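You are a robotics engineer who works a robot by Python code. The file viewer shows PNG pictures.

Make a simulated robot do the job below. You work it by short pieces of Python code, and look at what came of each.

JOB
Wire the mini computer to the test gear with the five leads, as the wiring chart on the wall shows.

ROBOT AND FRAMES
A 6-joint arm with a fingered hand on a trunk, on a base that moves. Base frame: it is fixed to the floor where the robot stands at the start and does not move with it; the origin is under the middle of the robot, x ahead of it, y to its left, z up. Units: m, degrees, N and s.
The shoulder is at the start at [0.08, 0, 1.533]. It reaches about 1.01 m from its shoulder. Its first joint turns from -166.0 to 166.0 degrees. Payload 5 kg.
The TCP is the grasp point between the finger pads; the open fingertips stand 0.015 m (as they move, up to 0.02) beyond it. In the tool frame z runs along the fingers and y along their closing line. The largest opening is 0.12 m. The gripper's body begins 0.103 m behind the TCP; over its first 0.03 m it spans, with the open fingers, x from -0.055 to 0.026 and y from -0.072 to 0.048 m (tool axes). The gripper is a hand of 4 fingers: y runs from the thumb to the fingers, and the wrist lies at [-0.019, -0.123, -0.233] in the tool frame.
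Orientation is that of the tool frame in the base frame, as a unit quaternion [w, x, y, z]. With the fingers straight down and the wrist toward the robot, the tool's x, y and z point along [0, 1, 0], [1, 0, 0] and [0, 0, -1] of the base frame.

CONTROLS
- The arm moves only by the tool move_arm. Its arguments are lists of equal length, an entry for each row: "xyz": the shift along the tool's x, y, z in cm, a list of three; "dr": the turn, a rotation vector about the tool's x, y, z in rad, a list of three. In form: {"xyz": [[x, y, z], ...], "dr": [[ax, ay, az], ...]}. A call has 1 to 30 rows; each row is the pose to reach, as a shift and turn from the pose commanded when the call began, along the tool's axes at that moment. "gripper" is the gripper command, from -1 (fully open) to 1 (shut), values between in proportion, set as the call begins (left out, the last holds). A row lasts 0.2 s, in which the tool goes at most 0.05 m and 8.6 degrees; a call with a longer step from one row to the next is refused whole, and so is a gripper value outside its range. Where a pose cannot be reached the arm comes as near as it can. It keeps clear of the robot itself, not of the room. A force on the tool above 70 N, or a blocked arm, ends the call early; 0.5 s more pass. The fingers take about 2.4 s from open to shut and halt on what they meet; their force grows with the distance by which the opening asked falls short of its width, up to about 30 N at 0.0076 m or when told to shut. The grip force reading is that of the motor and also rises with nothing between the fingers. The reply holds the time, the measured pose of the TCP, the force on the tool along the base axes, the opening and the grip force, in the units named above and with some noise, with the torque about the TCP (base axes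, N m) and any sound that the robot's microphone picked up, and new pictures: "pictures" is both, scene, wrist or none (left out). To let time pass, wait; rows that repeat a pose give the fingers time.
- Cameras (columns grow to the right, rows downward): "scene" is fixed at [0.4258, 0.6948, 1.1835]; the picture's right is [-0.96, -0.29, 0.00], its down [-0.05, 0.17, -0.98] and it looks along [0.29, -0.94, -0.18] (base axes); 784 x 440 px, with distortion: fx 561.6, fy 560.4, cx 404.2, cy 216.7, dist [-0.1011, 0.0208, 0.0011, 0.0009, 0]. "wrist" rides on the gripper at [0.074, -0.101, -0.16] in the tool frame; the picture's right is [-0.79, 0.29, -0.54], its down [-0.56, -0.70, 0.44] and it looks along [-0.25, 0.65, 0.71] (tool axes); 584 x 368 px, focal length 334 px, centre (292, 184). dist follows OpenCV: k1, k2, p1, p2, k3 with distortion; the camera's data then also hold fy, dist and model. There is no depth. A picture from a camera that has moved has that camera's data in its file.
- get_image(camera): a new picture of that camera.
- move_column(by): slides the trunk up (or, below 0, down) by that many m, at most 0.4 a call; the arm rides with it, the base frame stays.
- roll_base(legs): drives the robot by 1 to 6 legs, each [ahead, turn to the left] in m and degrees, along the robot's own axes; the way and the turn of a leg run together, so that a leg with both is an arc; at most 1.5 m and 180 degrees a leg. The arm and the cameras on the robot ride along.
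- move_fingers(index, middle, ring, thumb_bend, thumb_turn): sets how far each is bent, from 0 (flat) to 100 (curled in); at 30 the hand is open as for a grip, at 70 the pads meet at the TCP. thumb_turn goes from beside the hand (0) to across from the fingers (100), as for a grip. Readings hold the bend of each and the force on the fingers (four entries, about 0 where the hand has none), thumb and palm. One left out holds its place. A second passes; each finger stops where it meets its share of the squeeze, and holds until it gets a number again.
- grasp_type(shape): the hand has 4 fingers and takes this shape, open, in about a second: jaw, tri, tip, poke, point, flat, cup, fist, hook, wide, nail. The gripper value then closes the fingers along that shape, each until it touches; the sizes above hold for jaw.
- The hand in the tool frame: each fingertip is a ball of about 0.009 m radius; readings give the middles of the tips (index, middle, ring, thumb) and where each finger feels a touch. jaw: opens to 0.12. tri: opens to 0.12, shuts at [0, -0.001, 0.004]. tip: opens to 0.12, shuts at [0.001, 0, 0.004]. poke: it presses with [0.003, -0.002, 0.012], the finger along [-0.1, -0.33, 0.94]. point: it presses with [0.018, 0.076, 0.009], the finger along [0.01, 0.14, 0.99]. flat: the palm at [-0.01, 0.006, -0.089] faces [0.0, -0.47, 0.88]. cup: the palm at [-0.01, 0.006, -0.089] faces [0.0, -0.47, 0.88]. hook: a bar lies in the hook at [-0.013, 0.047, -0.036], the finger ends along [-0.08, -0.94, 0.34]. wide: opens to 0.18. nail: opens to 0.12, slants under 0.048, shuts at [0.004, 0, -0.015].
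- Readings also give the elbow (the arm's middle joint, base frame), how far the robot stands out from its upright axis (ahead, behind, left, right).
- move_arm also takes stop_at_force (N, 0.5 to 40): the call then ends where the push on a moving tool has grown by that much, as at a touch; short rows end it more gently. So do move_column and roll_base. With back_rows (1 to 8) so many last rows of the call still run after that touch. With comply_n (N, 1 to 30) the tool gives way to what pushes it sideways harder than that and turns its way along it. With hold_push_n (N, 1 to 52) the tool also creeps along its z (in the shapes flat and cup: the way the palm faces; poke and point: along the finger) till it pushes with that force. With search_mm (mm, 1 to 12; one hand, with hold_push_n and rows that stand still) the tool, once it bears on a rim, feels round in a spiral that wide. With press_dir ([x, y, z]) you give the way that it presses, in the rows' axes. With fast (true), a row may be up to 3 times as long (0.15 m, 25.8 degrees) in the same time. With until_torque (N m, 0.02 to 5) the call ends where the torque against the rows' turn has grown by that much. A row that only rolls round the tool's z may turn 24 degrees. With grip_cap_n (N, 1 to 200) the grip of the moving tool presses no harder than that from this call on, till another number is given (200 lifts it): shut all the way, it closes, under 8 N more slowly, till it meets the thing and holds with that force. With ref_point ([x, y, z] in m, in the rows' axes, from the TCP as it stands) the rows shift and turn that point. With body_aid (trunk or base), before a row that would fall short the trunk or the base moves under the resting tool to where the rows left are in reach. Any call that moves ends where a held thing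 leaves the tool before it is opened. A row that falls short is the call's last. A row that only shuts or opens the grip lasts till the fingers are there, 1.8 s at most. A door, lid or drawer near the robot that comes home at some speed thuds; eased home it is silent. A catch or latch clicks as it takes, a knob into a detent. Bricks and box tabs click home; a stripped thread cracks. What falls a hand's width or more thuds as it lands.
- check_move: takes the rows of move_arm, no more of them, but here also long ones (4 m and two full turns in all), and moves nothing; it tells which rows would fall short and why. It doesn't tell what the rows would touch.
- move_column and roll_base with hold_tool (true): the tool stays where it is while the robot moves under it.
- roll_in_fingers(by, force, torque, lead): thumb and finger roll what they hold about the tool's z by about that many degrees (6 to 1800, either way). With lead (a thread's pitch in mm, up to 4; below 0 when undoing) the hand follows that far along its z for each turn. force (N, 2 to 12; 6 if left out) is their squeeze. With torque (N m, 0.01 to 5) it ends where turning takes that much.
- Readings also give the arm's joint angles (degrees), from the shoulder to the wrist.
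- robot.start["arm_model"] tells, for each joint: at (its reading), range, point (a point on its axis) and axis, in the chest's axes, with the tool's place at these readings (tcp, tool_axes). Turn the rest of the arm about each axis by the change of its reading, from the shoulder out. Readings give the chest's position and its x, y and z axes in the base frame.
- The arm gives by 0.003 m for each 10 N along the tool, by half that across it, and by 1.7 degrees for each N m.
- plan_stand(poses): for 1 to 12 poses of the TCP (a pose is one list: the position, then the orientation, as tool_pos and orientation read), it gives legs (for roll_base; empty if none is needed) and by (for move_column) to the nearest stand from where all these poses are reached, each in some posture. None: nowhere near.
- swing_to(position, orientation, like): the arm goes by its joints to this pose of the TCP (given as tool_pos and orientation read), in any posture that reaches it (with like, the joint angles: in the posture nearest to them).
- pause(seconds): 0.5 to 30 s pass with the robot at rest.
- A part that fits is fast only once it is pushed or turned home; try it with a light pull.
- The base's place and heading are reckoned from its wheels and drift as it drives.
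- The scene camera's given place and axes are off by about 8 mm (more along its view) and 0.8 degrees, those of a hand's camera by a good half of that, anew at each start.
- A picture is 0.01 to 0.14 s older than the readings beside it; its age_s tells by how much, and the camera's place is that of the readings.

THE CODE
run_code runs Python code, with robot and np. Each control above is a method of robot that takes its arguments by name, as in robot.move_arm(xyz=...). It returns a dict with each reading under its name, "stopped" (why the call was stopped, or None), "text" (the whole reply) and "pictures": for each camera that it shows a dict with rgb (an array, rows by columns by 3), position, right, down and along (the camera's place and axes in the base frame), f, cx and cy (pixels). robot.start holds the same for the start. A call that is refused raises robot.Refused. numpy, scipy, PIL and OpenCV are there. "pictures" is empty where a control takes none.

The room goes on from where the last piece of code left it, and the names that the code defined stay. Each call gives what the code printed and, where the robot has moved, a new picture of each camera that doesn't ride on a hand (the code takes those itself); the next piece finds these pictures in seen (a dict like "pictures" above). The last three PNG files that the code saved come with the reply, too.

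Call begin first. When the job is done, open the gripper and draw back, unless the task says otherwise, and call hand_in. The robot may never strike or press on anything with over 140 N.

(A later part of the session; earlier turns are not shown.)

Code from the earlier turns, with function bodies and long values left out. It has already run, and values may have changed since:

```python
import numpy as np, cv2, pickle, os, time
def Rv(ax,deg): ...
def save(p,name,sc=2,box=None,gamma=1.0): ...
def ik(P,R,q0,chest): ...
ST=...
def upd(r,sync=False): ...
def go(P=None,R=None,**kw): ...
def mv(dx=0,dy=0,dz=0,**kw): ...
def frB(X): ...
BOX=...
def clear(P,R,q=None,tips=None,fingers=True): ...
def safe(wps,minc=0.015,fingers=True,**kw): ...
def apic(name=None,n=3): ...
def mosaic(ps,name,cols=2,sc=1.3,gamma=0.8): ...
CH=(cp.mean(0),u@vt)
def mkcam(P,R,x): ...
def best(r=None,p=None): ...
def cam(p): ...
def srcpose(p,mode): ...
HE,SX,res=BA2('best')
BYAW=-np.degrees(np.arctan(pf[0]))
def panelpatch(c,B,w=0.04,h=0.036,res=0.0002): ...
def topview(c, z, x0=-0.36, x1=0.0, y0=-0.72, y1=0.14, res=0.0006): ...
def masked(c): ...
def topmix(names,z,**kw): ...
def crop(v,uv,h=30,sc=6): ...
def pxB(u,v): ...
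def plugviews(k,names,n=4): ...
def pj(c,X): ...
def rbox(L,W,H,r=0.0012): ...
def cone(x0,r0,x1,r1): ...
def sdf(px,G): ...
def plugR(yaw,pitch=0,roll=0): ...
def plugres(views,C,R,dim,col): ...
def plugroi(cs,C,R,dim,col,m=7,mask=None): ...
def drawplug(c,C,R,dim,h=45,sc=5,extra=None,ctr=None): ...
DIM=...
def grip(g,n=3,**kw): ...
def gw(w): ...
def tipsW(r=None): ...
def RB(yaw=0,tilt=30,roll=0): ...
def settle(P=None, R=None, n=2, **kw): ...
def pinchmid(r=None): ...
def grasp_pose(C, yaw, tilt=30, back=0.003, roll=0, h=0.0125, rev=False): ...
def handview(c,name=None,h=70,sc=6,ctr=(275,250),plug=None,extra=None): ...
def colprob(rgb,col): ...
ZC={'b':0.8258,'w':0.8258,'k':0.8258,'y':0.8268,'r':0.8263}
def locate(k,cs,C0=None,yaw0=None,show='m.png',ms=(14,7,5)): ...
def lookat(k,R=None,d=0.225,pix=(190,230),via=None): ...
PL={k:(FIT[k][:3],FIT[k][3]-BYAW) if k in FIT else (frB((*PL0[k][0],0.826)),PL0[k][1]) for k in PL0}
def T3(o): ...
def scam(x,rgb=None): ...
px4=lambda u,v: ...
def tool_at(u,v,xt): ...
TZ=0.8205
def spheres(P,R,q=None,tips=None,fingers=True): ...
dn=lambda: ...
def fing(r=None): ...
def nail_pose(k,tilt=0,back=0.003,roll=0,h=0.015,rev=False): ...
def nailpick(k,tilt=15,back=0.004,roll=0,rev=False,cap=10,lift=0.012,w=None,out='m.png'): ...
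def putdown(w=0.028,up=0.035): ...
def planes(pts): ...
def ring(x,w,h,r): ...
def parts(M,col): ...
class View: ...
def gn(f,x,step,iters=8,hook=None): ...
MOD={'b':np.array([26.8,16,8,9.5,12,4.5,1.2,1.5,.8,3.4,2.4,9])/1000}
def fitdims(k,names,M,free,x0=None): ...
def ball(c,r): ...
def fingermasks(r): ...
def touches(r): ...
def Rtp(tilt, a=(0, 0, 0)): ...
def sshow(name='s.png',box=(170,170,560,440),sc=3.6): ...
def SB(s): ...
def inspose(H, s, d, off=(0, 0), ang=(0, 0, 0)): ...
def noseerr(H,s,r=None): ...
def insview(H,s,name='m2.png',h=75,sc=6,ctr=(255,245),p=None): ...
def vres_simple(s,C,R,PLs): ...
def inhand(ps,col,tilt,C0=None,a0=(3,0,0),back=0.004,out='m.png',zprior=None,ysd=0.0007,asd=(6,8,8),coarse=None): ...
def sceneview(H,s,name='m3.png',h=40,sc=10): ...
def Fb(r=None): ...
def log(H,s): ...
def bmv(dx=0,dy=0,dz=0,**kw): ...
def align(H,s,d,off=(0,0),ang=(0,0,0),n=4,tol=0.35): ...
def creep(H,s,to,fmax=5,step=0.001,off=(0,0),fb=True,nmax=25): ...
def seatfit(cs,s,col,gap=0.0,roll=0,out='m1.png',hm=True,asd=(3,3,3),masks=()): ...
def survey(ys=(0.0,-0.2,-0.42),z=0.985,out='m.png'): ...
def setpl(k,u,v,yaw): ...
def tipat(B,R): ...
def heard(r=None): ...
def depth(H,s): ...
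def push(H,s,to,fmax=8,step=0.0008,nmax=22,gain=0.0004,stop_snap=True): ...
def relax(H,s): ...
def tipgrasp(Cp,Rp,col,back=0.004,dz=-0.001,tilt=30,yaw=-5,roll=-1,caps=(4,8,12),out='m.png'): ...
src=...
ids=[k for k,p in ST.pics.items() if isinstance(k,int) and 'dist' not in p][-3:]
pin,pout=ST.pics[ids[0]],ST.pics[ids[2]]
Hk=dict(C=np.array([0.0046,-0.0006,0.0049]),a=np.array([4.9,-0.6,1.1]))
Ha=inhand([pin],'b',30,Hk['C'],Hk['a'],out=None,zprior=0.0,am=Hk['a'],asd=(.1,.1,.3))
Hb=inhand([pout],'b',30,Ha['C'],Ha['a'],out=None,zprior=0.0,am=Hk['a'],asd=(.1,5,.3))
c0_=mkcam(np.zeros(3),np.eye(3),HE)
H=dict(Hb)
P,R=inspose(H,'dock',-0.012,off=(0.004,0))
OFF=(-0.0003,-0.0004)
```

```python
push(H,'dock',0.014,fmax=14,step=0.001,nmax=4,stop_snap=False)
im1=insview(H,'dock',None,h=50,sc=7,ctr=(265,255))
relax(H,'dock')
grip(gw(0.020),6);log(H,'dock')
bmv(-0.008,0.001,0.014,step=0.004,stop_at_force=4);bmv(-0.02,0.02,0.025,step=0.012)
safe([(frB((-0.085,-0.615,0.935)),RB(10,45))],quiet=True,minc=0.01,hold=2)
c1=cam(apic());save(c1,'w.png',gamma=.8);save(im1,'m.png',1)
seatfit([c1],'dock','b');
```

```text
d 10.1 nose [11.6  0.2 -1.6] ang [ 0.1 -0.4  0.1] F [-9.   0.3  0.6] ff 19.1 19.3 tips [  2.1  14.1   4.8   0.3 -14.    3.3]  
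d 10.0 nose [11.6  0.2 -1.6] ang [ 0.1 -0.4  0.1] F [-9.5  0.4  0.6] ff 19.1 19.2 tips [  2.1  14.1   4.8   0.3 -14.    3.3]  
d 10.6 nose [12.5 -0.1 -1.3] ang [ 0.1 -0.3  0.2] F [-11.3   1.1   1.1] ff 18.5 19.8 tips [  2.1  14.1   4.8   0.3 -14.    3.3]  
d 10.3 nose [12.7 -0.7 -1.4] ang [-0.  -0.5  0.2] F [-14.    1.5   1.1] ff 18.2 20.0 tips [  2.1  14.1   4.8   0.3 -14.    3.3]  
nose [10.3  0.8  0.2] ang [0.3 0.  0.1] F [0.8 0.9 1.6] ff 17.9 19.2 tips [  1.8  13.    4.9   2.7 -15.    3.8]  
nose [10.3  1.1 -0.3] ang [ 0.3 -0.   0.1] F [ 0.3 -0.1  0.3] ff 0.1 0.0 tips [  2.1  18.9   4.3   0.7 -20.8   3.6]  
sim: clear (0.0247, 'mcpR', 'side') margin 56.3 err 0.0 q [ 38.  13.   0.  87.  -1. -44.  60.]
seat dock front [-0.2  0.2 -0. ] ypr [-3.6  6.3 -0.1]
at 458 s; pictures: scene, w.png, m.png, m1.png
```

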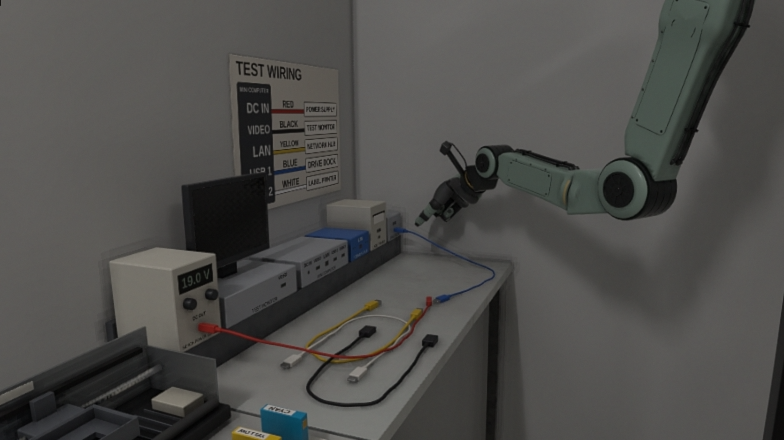

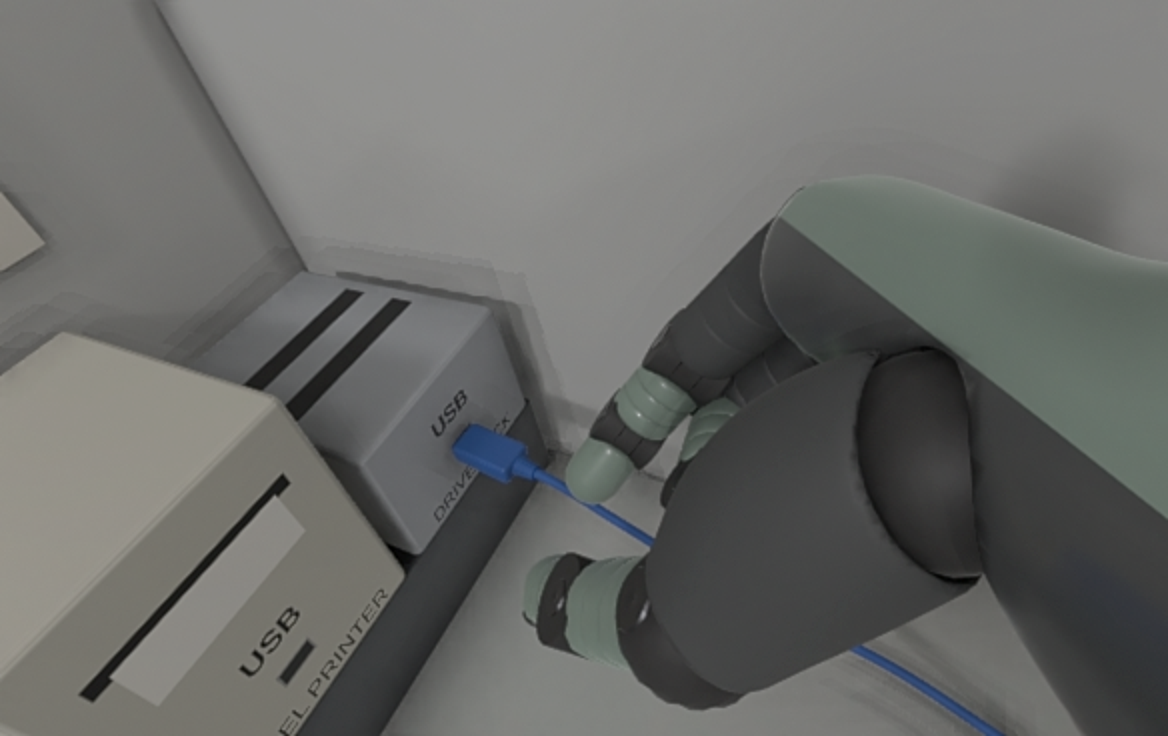

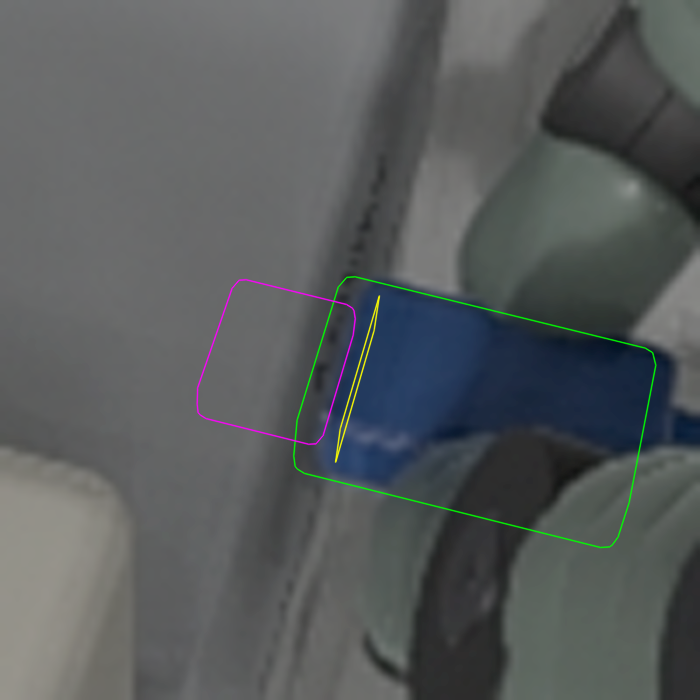

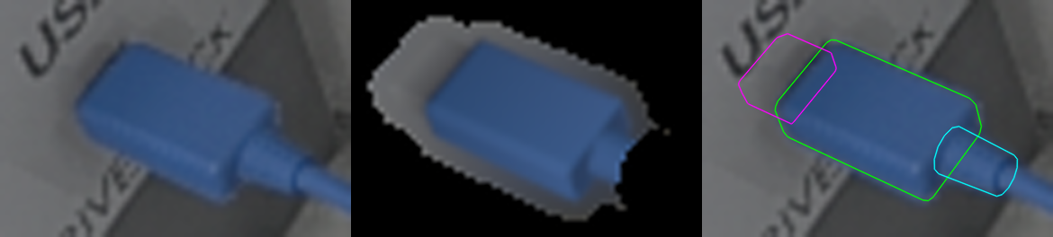

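```python
safe([(frB((-0.15,-0.5,0.96)),RB(35,25))],quiet=True,minc=0.005)
upd(robot.grasp_type(shape='nail'));grip(gw(0.026),10,grip_cap_n=200)
c=lookat('b2',RB(69,15));locate('b2',[c],show=None,ms=(8,5));locate('r1',[c],show=None,ms=(8,5));save(c,'w.png',gamma=.8)
for yaw,tilt,B in((-72,15,(-0.197,-0.338,0.815)),(-72,0,(-0.197,-0.338,0.815)),(108,0,(-0.197,-0.338,0.815)),(190,0,(-0.1,0.04,0.815)),(150,0,(-0.1,0.04,0.815)),(10,15,(-0.1,0.04,0.815)),(-90,0,(-0.15,-0.156,0.815)),(-90,15,(-0.15,-0.156,0.815)),(-90,15,(-0.26,-0.156,0.815)),(-99,15,(-0.1,-0.27,0.815)),(-90,15,(-0.2,-0.26,0.815))):
    for dz in(0,0.1):
        q,e=ik(frB(B),RB(yaw,tilt),[0,20,0,70,0,-70,np.clip(90-yaw,-160,160)],(CH[0]+[0,0,dz],CH[1]));print(yaw,tilt,B,dz,q.round(0),round(e,4),clear(frB(B)+[0,0,.03],RB(yaw,tilt)))
```

```text
sim: clear (0.0458, 'mcpR', 'side') margin 38.6 err 0.0 q [ 33.   7.   0. 108.   5. -72.  32.]
sim: clear (0.0516, 'idx', 'table') margin 37.8 err 0.0 q [ 39.  -5.   0. 108.  23. -71. -12.]
b2 [-0.2173 -0.3668  0.826 ] 66.2 res 0.144
r1 [-0.1979 -0.3392  0.8264] -71.7 res 0.116
-72 15 (-0.197, -0.338, 0.815) 0 [  -1.   28.    0.   54.  -24. -115.  166.] 0.0027 (0.0316, 'idx', 'table')
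-72 15 (-0.197, -0.338, 0.815) 0.1 [ -0.  36.   0.  24. -21. -92. 172.] 0.0117 (0.0316, 'idx', 'table')
-72 0 (-0.197, -0.338, 0.815) 0 [   5.   34.    0.   46.  -14. -115.  157.] 0.01 (0.031, 'idx', 'table')
-72 0 (-0.197, -0.338, 0.815) 0.1 [  5.  43.   0.  12. -13. -88. 163.] 0.0104 (0.031, 'idx', 'table')
108 0 (-0.197, -0.338, 0.815) 0 [ 24.   1.   0.  96.  25. -69. -44.] 0.0 (0.031, 'idx', 'table')
108 0 (-0.197, -0.338, 0.815) 0.1 [ 24.   3.   0.  77.  29. -53. -52.] 0.0 (0.031, 'idx', 'table')
190 0 (-0.1, 0.04, 0.815) 0 [-14.  46.   0.  24.  39. -71. -98.] 0.0 (0.0242, 'palm', 'knob1')
190 0 (-0.1, 0.04, 0.815) 0.1 [ -15.   44.    0.   12.   44.  -52. -109.] 0.0374 (0.0242, 'palm', 'knob1')
150 0 (-0.1, 0.04, 0.815) 0 [-17.  25.   0.  62.  27. -61. -49.] 0.0 (0.0176, 'mcpR', 'knob1')
150 0 (-0.1, 0.04, 0.815) 0.1 [-17.  35.   0.  27.  39. -40. -67.] 0.0 (0.0176, 'mcpR', 'knob1')
10 15 (-0.1, 0.04, 0.815) 0 [-39.  41.   0.  32. -39. -84. 133.] 0.0 (0.0316, 'idx', 'table')
10 15 (-0.1, 0.04, 0.815) 0.1 [-38.  43.   0.  12. -41. -63. 144.] 0.0341 (0.0316, 'idx', 'table')
-90 0 (-0.15, -0.156, 0.815) 0 [ -5.  57.   0.   2.   7. -94. 172.] 0.0519 (0.009, 'wr', 'mon')
-90 0 (-0.15, -0.156, 0.815) 0.1 [ -5.  49.   0.   4.   9. -80. 172.] 0.0633 (0.009, 'wr', 'mon')
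-90 15 (-0.15, -0.156, 0.815) 0 [ -10.   43.    0.   33.   -5. -111.  172.] 0.0895 (0.009, 'wr', 'mon')
-90 15 (-0.15, -0.156, 0.815) 0.1 [ -7.  47.   0.   9.   1. -84. 172.] 0.0999 (0.009, 'wr', 'mon')
-90 15 (-0.26, -0.156, 0.815) 0 [ -11.   38.    0.   33.   -3. -115.  172.] 0.1033 (0.0316, 'idx', 'table')
-90 15 (-0.26, -0.156, 0.815) 0.1 [  -9.   32.    0.   33.   -0. -103.  172.] 0.0957 (0.0316, 'idx', 'table')
-99 15 (-0.1, -0.27, 0.815) 0 [   2.   49.    0.   22.   -5. -102.  172.] 0.0865 (-0.0386, 'wr', 'mon')
-99 15 (-0.1, -0.27, 0.815) 0.1 [  4.  47.   0.  13.  -1. -83. 172.] 0.1044 (-0.0386, 'wr', 'mon')
-90 15 (-0.2, -0.26, 0.815) 0 [  -2.   34.    0.   44.  -11. -115.  172.] 0.0583 (0.0316, 'idx', 'table')
-90 15 (-0.2, -0.26, 0.815) 0.1 [ -0.  35.   0.  30.  -7. -98. 172.] 0.0669 (0.0316, 'idx', 'table')
at 467 s; pictures: scene, w.png
```

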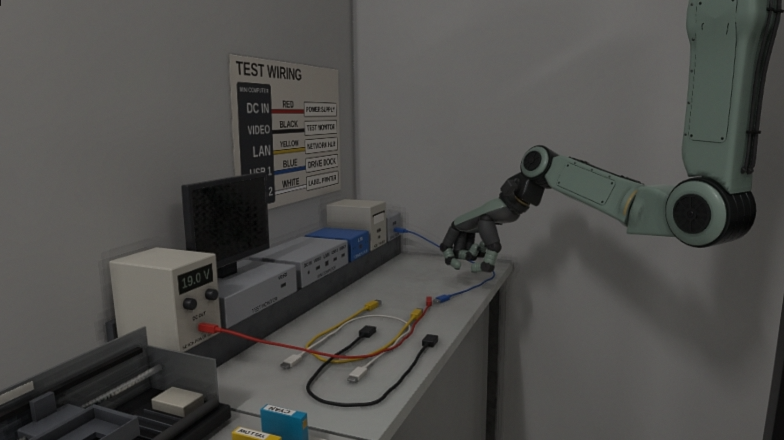

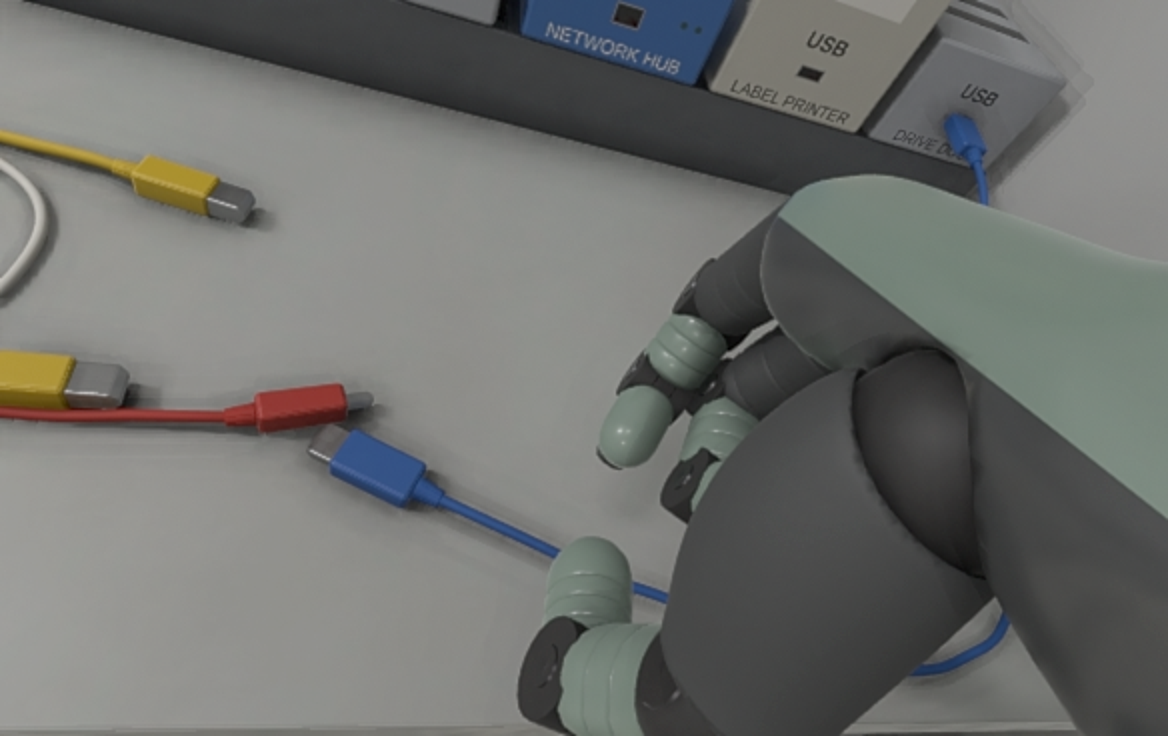

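```python
src=r'''
def placepose(B,yaw,tilt=15,rev=False,back=0.004,h=0.014):
    ax=Rv([0,0,1],yaw+BYAW)@[1,0,0];R=RB(yaw+(180 if rev else 0),tilt);m=np.array([0.0035,-0.002,-0.0155])
    P=frB((B[0],B[1],0))-ax*back-R@m;P[2]=TZ+h-(R@m)[2];return P,R
def place(k,B,yaw,tilt=15,rev=False,w=0.026,up=0.035):
    P,R=placepose(B,yaw,tilt,rev)
    safe([(P+[0,0,0.02],R)],quiet=True,minc=0.004,step=0.012,dstep=5);go(P,R,step=0.006,quiet=True);fing();putdown(w,up);PL[k]=(frB((B[0],B[1],ZC[k[0]])),yaw)
'''
open('lib17.py','w').write(src); exec(src)
nailpick('b2',15,0.0055,cap=7)
if not ST.last['stopped'] and ST.last['finger forces'][0]>1:
    mv(dz=0.015,step=0.008,quiet=True);place('b2',(-0.13,-0.43),35)
    mv(dz=0.03,quiet=True);sshow(box=(340,200,560,360),sc=4)
```

```text
sim: clear (0.0252, 'idx', 'table') margin 40.0 err 0.0 q [ 28.  -6.   0. 105.  15. -62.   0.]
  tips [0.0036, 0.0214, -0.0144] [0.0036, -0.023, -0.0172] ff [1.3, 0.1, 0.1, 0.1, 2.4, 0.1] w 0.0265 ['touch: [[-0.002, 0.0162, -0.007], -, -, [-0.002, -0.018, -0.0075]]'] 
  z [0.8281 0.831 ]
  tips [0.0054, 0.0134, -0.0139] [0.0031, -0.0178, -0.0171] ff [5.8, 0.0, 0.0, 0.0, 5.6, 0.0] w 0.0112 ['touch: [[0.0026, 0.0088, -0.0122], -, -, [0.0025, -0.0102, -0.0134]]'] 
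  z [0.8284 0.831 ]
  tips [0.0054, 0.0134, -0.0139] [0.0027, -0.0182, -0.0153] ff [2.9, 0.0, 0.0, 0.0, 2.6, 0.0] w 0.01 ['touch: [[0.0038, 0.0054, -0.0112], -, -, [0.0031, -0.0104, -0.0139]]'] 
  tips [0.0054, 0.0134, -0.0139] [0.0027, -0.0182, -0.0153] ff [2.8, 0.0, 0.0, 0.0, 2.7, 0.1] w 0.01 ['touch: [[0.0027, 0.0057, -0.0121], -, -, [0.0039, -0.0099, -0.0142]]'] 
sim: clear (0.0238, 'thumb', 'table') margin 43.8 err 0.0 q [ 20.   5.   0.  92. -13. -60.  44.]
  tips [0.0054, 0.0134, -0.0139] [0.003, -0.0181, -0.0165] ff [3.3, 0.0, 0.0, 0.0, 3.1, 0.0] w 0.0103 ['touch: [[0.0033, 0.0059, -0.0146], -, -, [0.0029, -0.0104, -0.0142]]'] 
down at [0.8303 0.8316] [0.6, -0.3, 0.2]
at 486 s; pictures: scene, m.png, s.png
```

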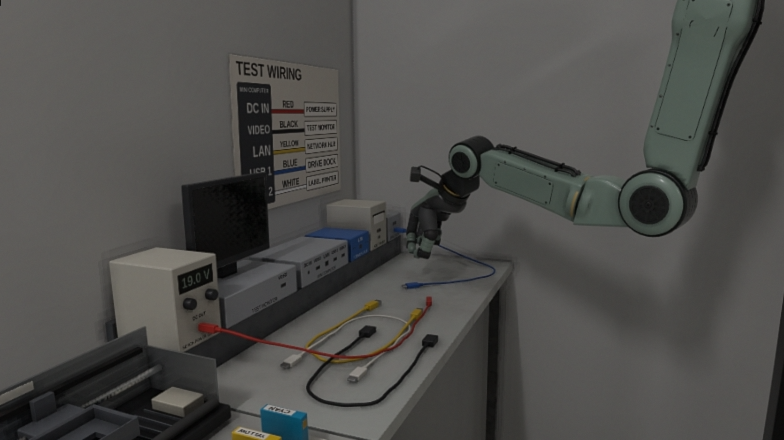

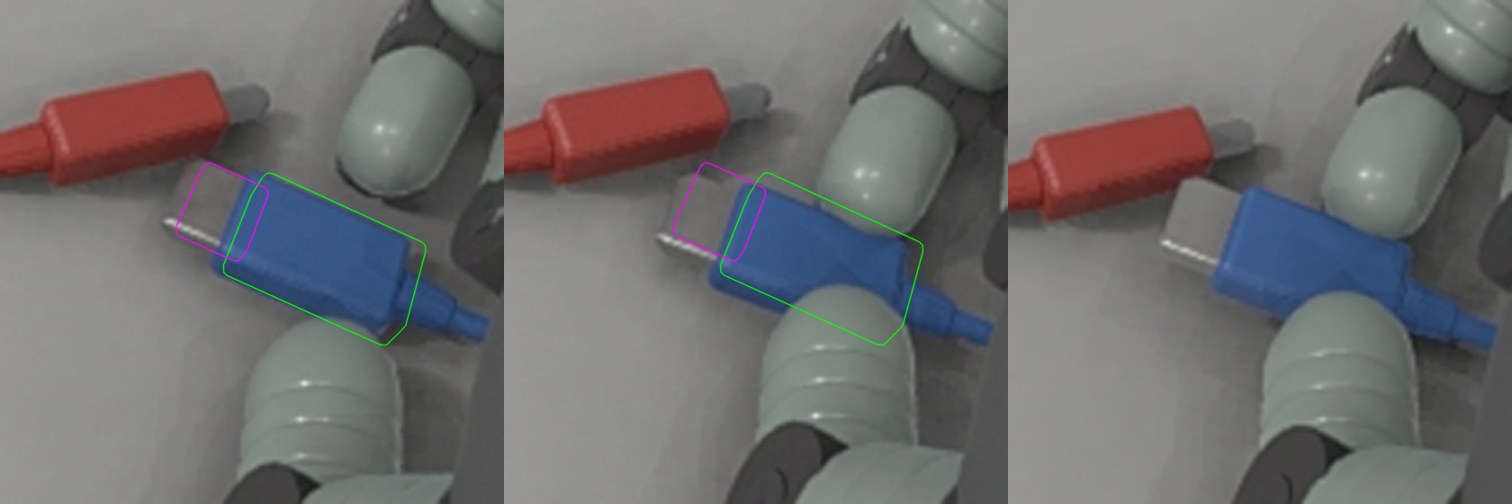

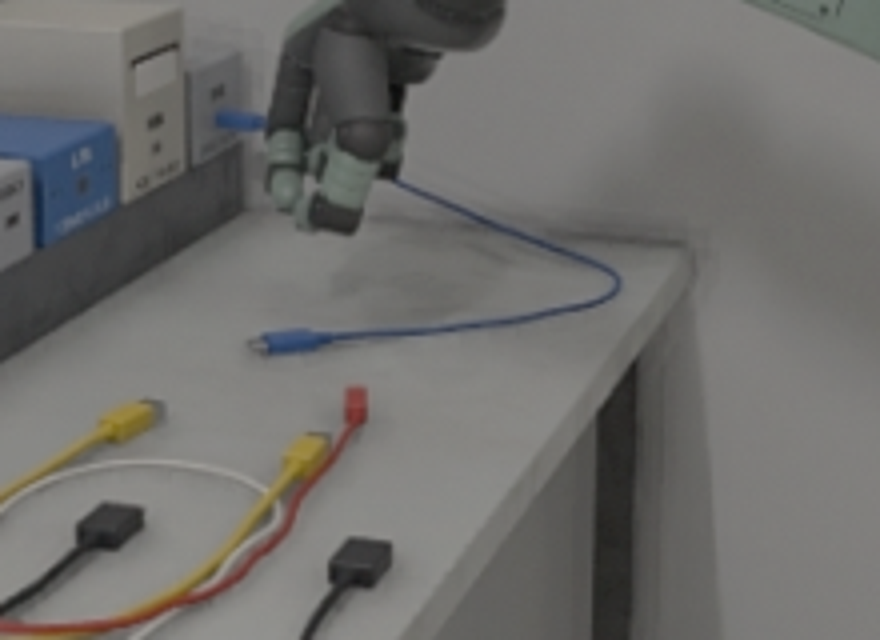

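```python
grip(gw(0.021),4,grip_cap_n=200)
c=lookat('r1',RB(108,0),via=[(ST.P+[0,0,0.01],None)]);locate('r1',[c],show=None,ms=(8,5))
nailpick('r1',0,0.003,rev=True,cap=9)
if not ST.last['stopped'] and ST.last['finger forces'][0]>1:
    safe([(frB((-0.205,-0.325,0.875)),RB(112,0)),(frB((-0.225,-0.2,0.885)),RB(145,0))],step=0.012,dstep=5,minc=0.005,hold=1);fing();sshow()
```

```text
sim: clear (0.0523, 'thumb', 'table') margin 36.9 err 0.0 q [ 30.   7.   0.  98.  26. -78. -46.]
r1 [-0.1975 -0.3389  0.8264] -71.6 res 0.122
sim: clear (0.0248, 'thumb', 'table') margin 39.5 err 0.0 q [ 24.   1.   0. 100.  24. -73. -42.]
  tips [0.0038, 0.0182, -0.0147] [0.0031, -0.0205, -0.0161] ff [2.6, 0.0, 0.1, 0.0, 0.0, 0.0] w 0.021 ['touch: [[0.0095, 0.014, -0.0061], -, -, -]'] 
  z [0.8288 0.8301]
  tips [0.004, 0.0113, -0.015] [0.0029, -0.0142, -0.0169] ff [6.9, 0.0, 0.0, 0.0, 4.1, 0.0] w 0.0076 ['touch: [[0.0065, 0.0081, -0.0115], -, -, [0.0027, -0.0066, -0.0172]]'] 
  z [0.8288 0.8307]
  tips [0.004, 0.0113, -0.015] [0.0029, -0.0142, -0.0169] ff [3.4, 0.0, 0.1, 0.0, 3.4, 0.0] w 0.0072 ['touch: [[0.0049, 0.0044, -0.0157], -, -, [0.0023, -0.0074, -0.0161]]'] 
  tips [0.004, 0.0113, -0.015] [0.0022, -0.0154, -0.0166] ff [7.6, 0.1, 0.0, 0.1, 7.5, 0.1] w 0.0058 ['touch: [[0.0029, 0.0048, -0.0131], -, -, [0.0003, -0.0064, -0.0141]]'] 
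sim: clear (0.0362, 'idx', 'table') margin 24.8 err 0.0 q [ 11.   2.   0. 106.  33. -90. -59.]
t 504.5 P [ 0.6649 -0.1804  0.8844] dP [-1.4904  1.1924 -0.6   ] dR [ 0.1  0.1 -0.1] F [0.3, -0.7, 0.4] w 0.0059 ff [7.8, 0.1, 0.1, 0.0, 7.7, 0.0] q [10.8, 1.9, 0.0, 106.3, 32.8, -90.1, -58.7]  
   >> touch: [[0.0035, 0.0039, -0.0133], -, -, [0.0026, -0.0073, -0.0127]]
   >> joints allow a turn about the tool's z of: [140.0, -50.0]
  tips [0.0047, 0.0102, -0.0157] [0.0022, -0.0154, -0.0166] ff [7.8, 0.1, 0.1, 0.0, 7.7, 0.0] w 0.0059 ['touch: [[0.0035, 0.0039, -0.0133], -, -, [0.0026, -0.0073, -0.0127]]']
at 505 s; pictures: scene, m.png, s.png
```

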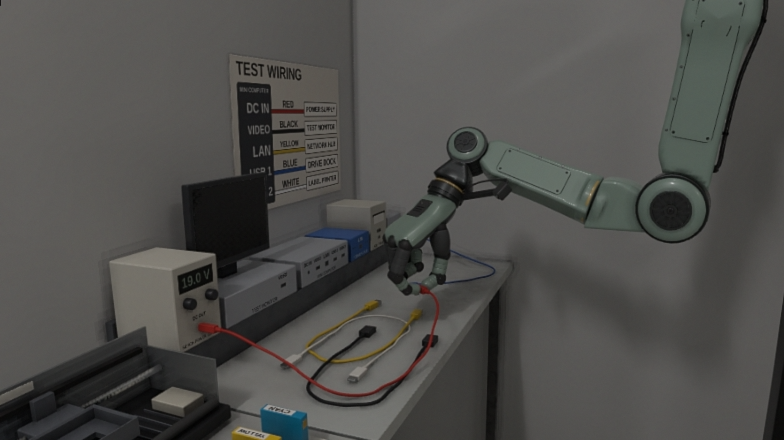

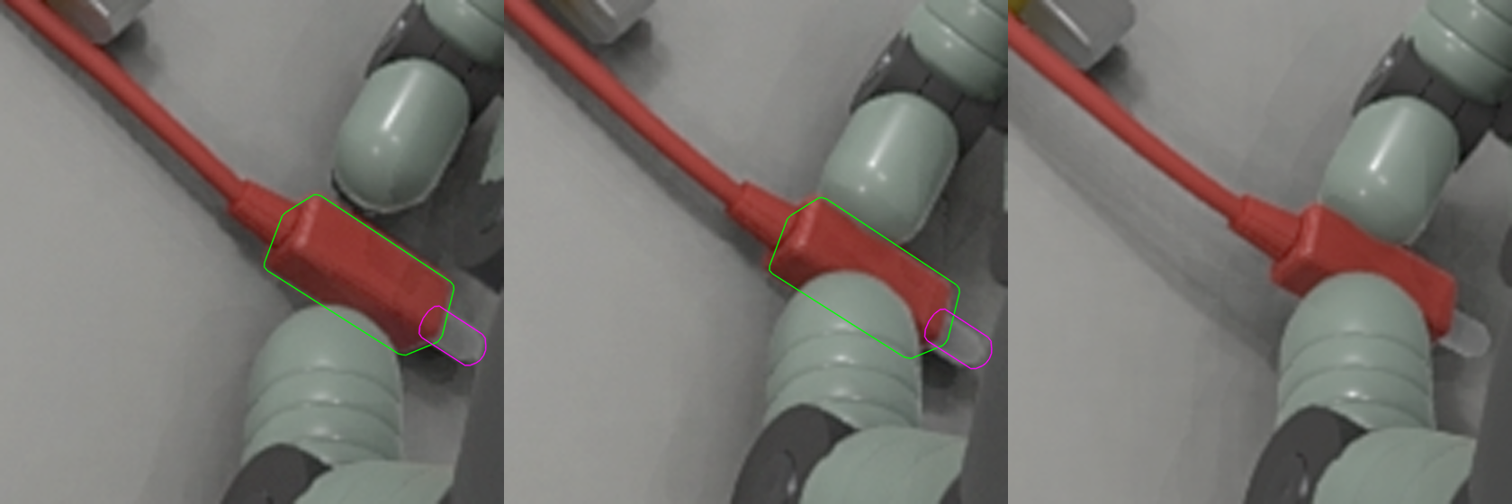

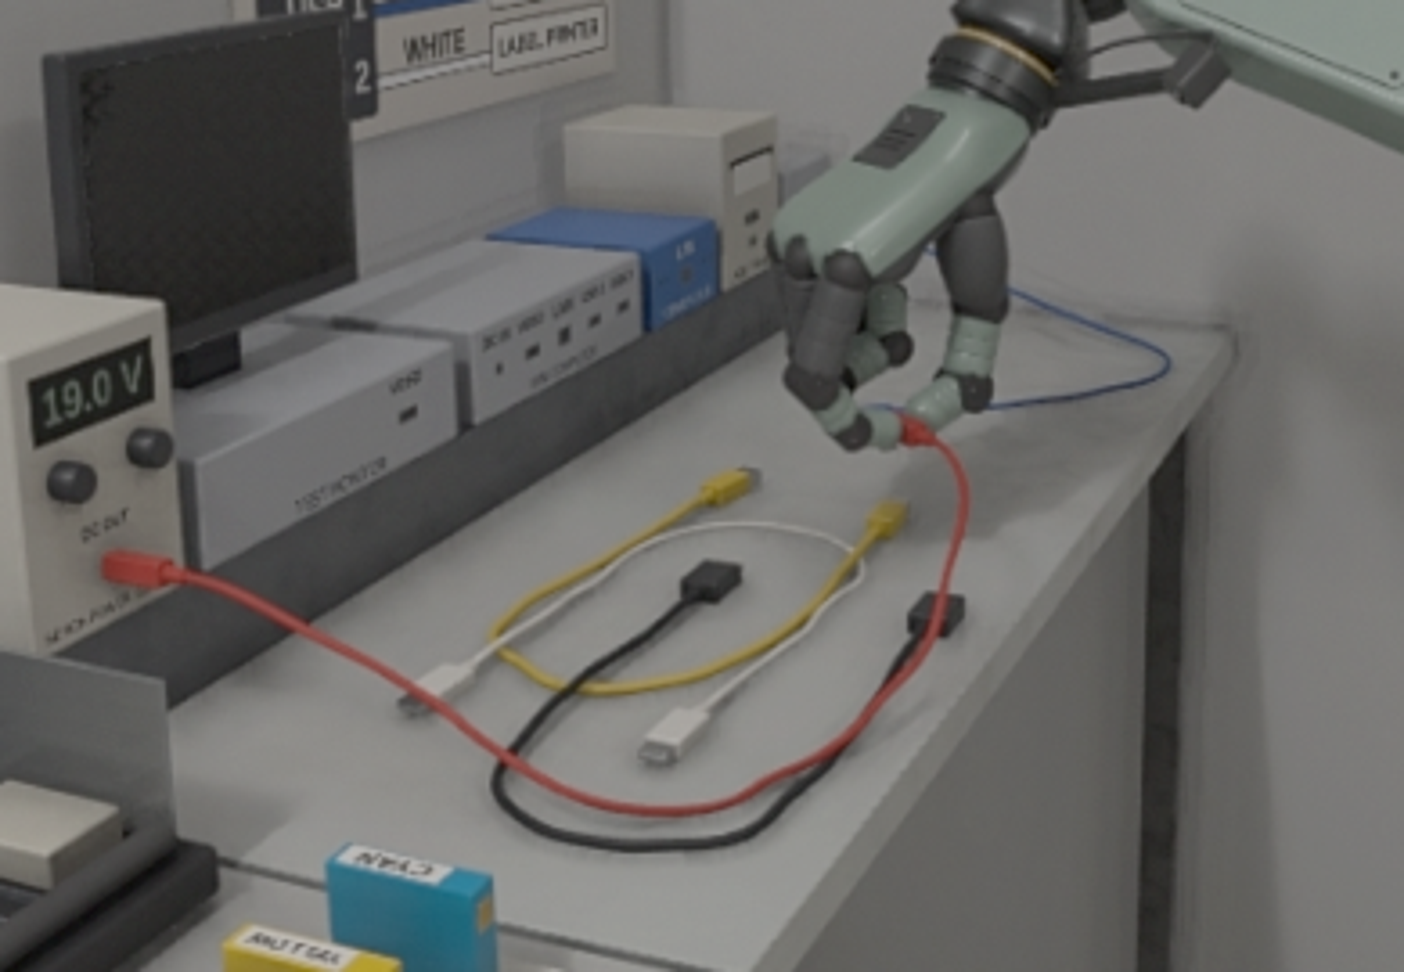

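```python
safe([(frB((-0.243,-0.095,0.86)),RB(165,0))],step=0.01,dstep=4,minc=0.005,hold=1);fing();sshow(box=(200,250,520,440),sc=4)
save(apic(),'w.png',gamma=.8)
```

```text
sim: clear (0.0463, 'thumb', 'table') margin 24.8 err 0.0 q [ -2.   4.   0.  99.  35. -90. -67.]
t 507.1 P [ 0.6568 -0.074   0.8576] dP [ 0.055   1.4982 -2.4   ] dR [-0.4 -0.1 -0.2] F [0.2, -0.7, -0.3] w 0.0059 ff [7.9, 0.0, 0.1, 0.0, 7.8, 0.0] q [-2.9, 4.2, 0.0, 99.5, 34.3, -89.6, -66.4]  
   >> touch: [[0.003, 0.0036, -0.013], -, -, [0.0018, -0.0067, -0.0149]]
   >> joints allow a turn about the tool's z of: [150.0, -50.0]
  tips [0.0047, 0.0102, -0.0157] [0.0022, -0.0154, -0.0166] ff [7.9, 0.0, 0.1, 0.0, 7.8, 0.0] w 0.0059 ['touch: [[0.003, 0.0036, -0.013], -, -, [0.0018, -0.0067, -0.0149]]']
at 507 s; pictures: scene, s.png, w.png
```

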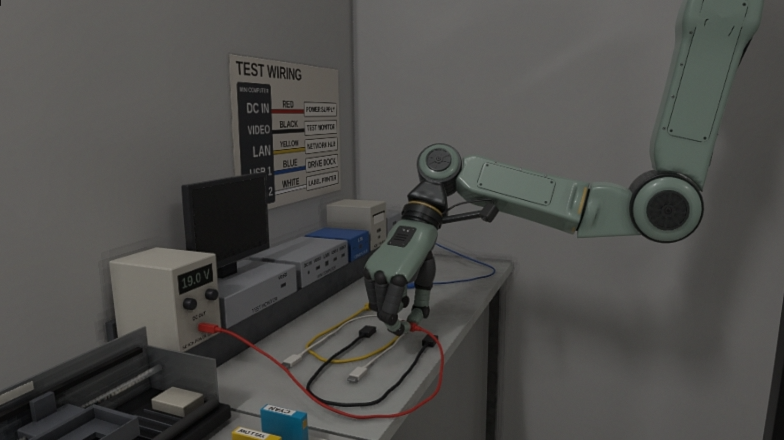

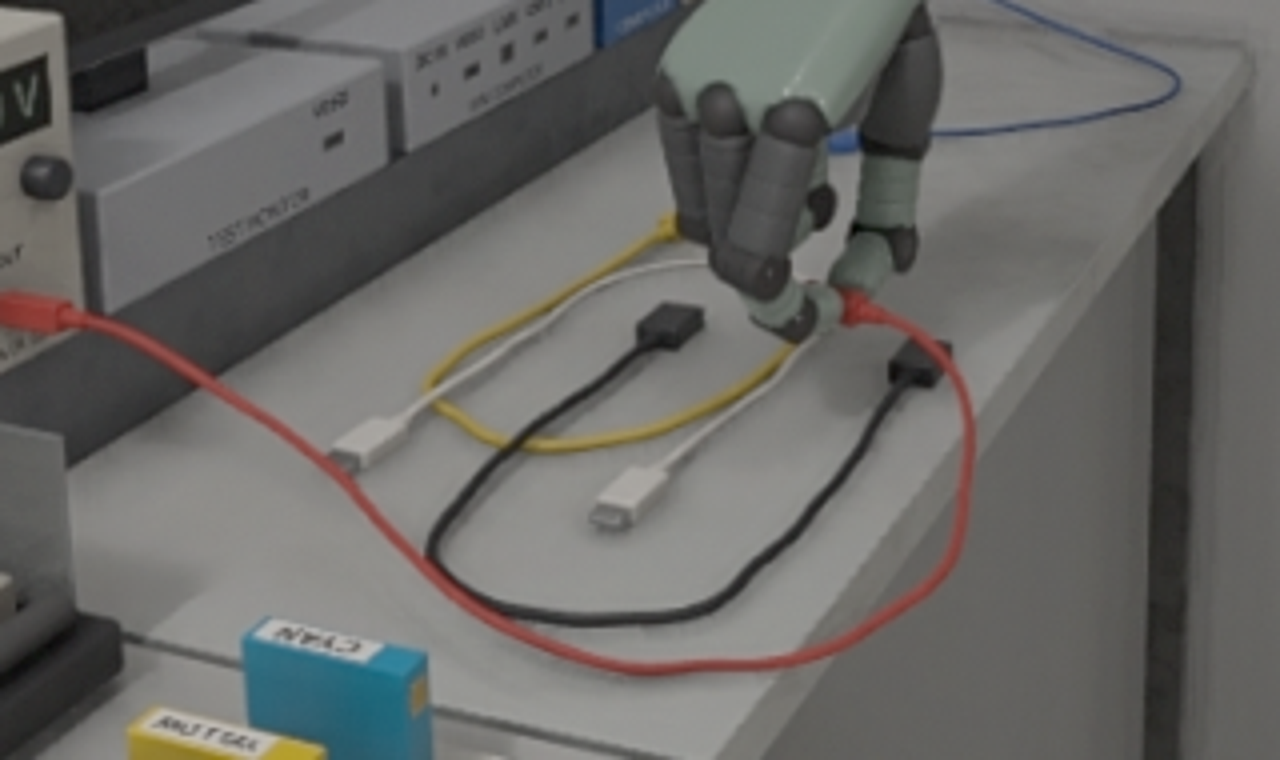

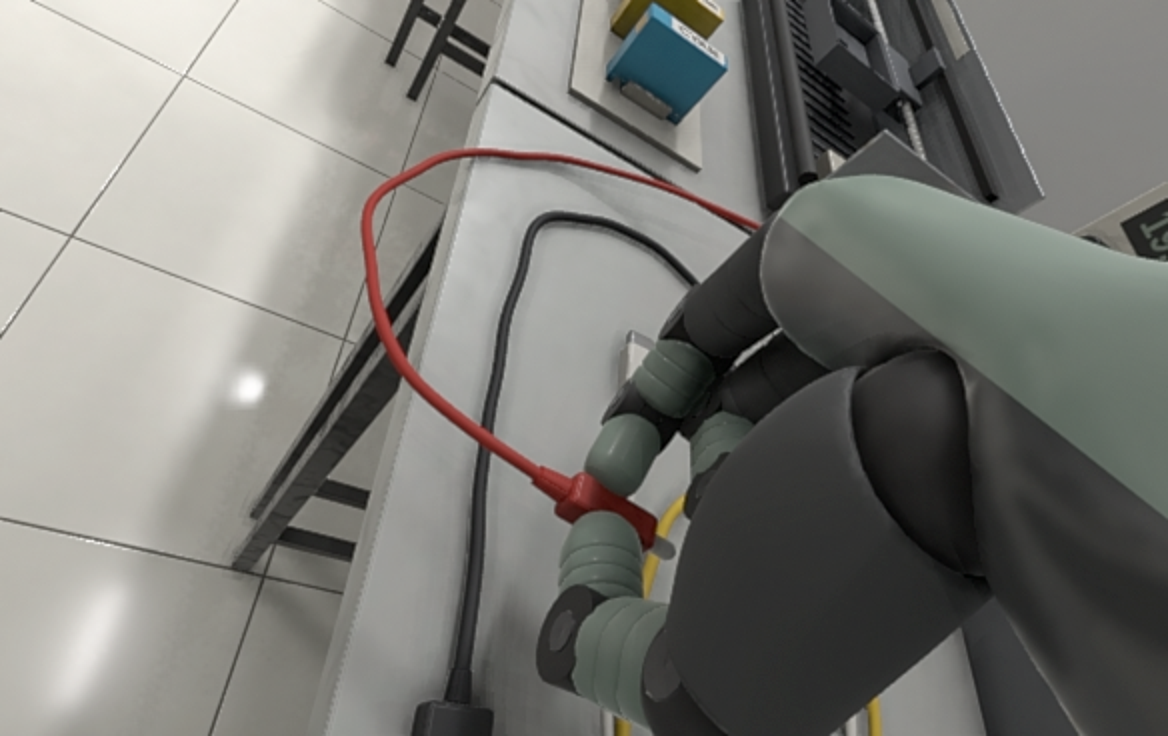

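```python
place('r1',(-0.237,-0.072),-12,0,rev=True,w=0.02,up=0.04)
safe([(frB((-0.24,-0.08,0.93)),RB(120,5))],quiet=True)
survey(ys=(0.03,-0.2,-0.45))
```

```text
sim: clear (0.0253, 'thumb', 'table') margin 28.5 err 0.0 q [ -6.   6.   0.  94.  35. -87. -69.]
  tips [0.0047, 0.0102, -0.0157] [0.0022, -0.0154, -0.0166] ff [7.8, 0.0, 0.1, 0.0, 7.8, 0.1] w 0.0059 ['touch: [[0.0028, 0.0043, -0.0136], -, -, [0.0021, -0.0063, -0.0152]]'] 
down at [0.8303 0.8308] [-0.3, 0.0, 0.6]
sim: clear (0.0579, 'idx', 'table') margin 28.4 err 0.0 q [-10.  -2.   0. 118.  15. -82. -14.]
sim: clear (0.1262, 'idx', 'table') margin 19.6 err 0.0 q [-36.   1.   0. 124. -27. -95.  56.]
sim: clear (0.172, 'idx', 'table') margin 12.8 err 0.0 q [  6.  -9.   0. 134.  -3. -87.  24.]
sim: clear (0.1117, 'mcpR', 'side') margin 13.5 err 0.0 q [ 46.   6.   0. 118.  21. -91.  -9.]
at 524 s; pictures: scene, m.png
```

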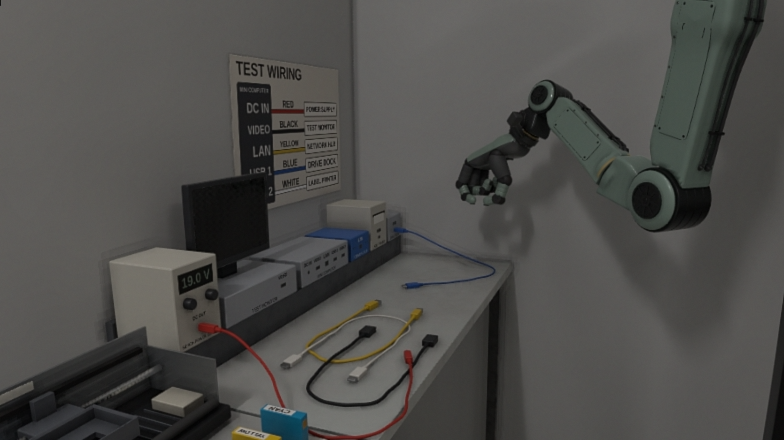

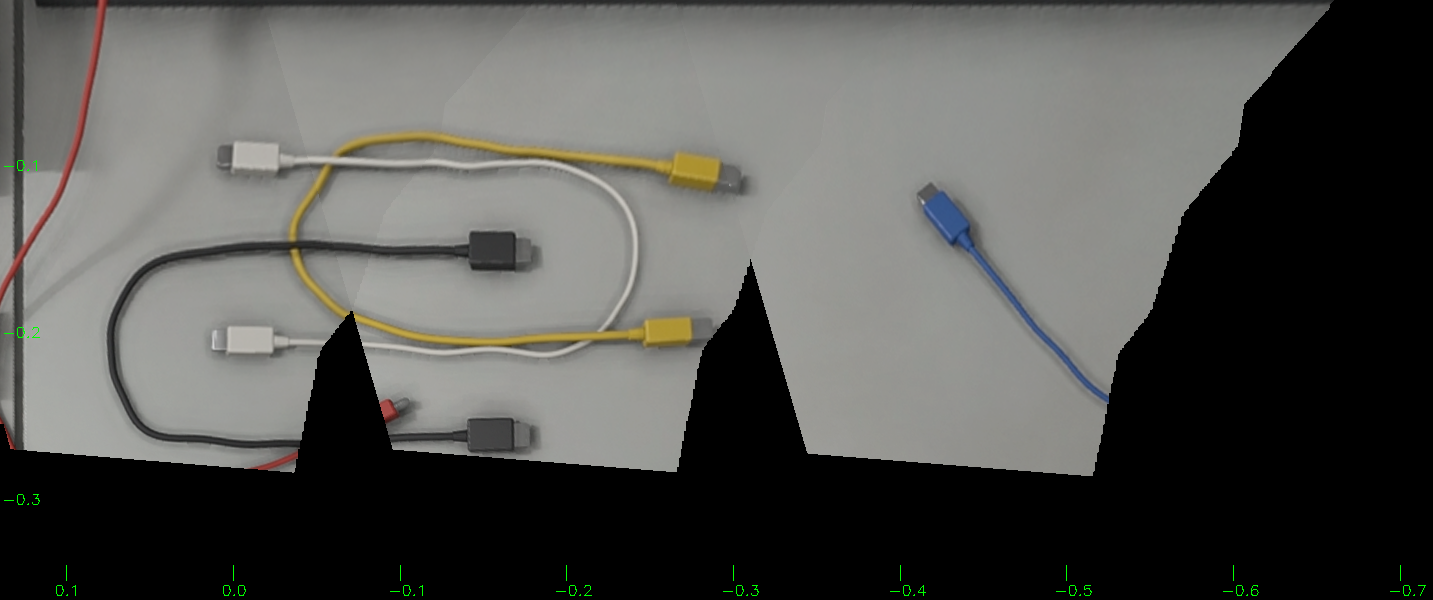

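```python
setpl('r1',372,414,-70);setpl('b2',945,215,36)
src=r'''
def holding(): return ST.last['finger forces'][0]>1 and ST.last['finger forces'][4]>1
def prep(H,s,tilt=15,out='m1.png',am=None,**kw):
    P,R=inspose(H,s,-0.015);print('end clear',clear(*inspose(H,s,MOD[H['col']][3])))
    safe([(P,R)],step=0.01,hold=2,minc=0.004,quiet=True,stop_at_force=5)
    return inhand([apic('held')],H['col'],tilt,H['C'],H['a'],out=out,**kw)
def release(H,s,w=0.026):
    relax(H,s);grip(gw(w),6);log(H,s)
    bmv(-0.004,0,0.012,step=0.004,stop_at_force=5);bmv(-0.025,0,0.04,step=0.012)
'''
open('lib18.py','w').write(src); exec(src)
grip(gw(0.027),4,grip_cap_n=200)
c=lookat('b2',RB(36,15));locate('b2',[c],show=None)
nailpick('b2',15,0.002,cap=12)
if holding():
    safe([(frB((-0.12,-0.44,0.875)),RB(30,15)),(frB((-0.065,-0.545,0.885)),RB(0,15))],step=0.012,dstep=5,hold=1,minc=0.005,quiet=True);fing()
    H=inhand([apic('held')],'b',15,back=0.002,out='m1.png')
```

```text
sim: clear (0.0513, 'idx', 'table') margin 31.3 err 0.0 q [ 27.  -0.   0. 103.  -7. -64.  35.]
b2 [-0.1303 -0.4267  0.826 ] 39.6 res 0.131
sim: clear (0.0249, 'idx', 'table') margin 48.7 err 0.0 q [ 21.   5.   0.  93.  -9. -59.  38.]
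  tips [0.0036, 0.0233, -0.0149] [0.0026, -0.0242, -0.0171] ff [1.9, 0.0, 0.1, 0.0, 2.4, 0.0] w 0.0279 ['touch: [[-0.0017, 0.0174, -0.0073], -, -, [-0.0034, -0.0205, -0.0067]]'] 
  z [0.8288 0.8308]
  tips [0.0049, 0.0141, -0.0133] [0.0031, -0.018, -0.0175] ff [5.7, 0.0, 0.0, 0.1, 6.3, 0.0] w 0.0106 ['touch: [[0.0022, 0.0084, -0.0124], -, -, [0.0008, -0.0102, -0.0133]]'] 
  z [0.8273 0.831 ]
  tips [0.0049, 0.0141, -0.0133] [0.0031, -0.018, -0.0175] ff [2.6, 0.0, 0.1, 0.0, 2.7, 0.0] w 0.0102 ['touch: [[0.0039, 0.0058, -0.0145], -, -, [0.0031, -0.0102, -0.0143]]'] 
  tips [0.0049, 0.0141, -0.0133] [0.0027, -0.018, -0.016] ff [4.9, 0.1, 0.0, 0.1, 5.0, 0.0] w 0.0098 ['touch: [[0.0044, 0.0066, -0.0118], -, -, [0.003, -0.0103, -0.0139]]'] 
sim: clear (0.0356, 'idx', 'table') margin 41.6 err 0.0 q [ 20.  25.   0.  73. -32. -73.  79.]
  tips [0.0049, 0.0141, -0.0133] [0.0027, -0.018, -0.016] ff [4.9, 0.1, 0.0, 0.1, 5.0, 0.0] w 0.0098 ['touch: [[0.0035, 0.0057, -0.012], -, -, [0.0031, -0.0103, -0.0135]]'] 
inhand C [  4.7  -2.5 -10.4] ypr [ 2.7  2.2 -4.1] sd [0.1 0.1 0.2 0.3 0.5 0.7] nose [26.7 -3.6 -5.4] pinch in plug [-1.8 -1.   3.8] res 4.14
at 540 s; pictures: scene, m.png, m1.png
```

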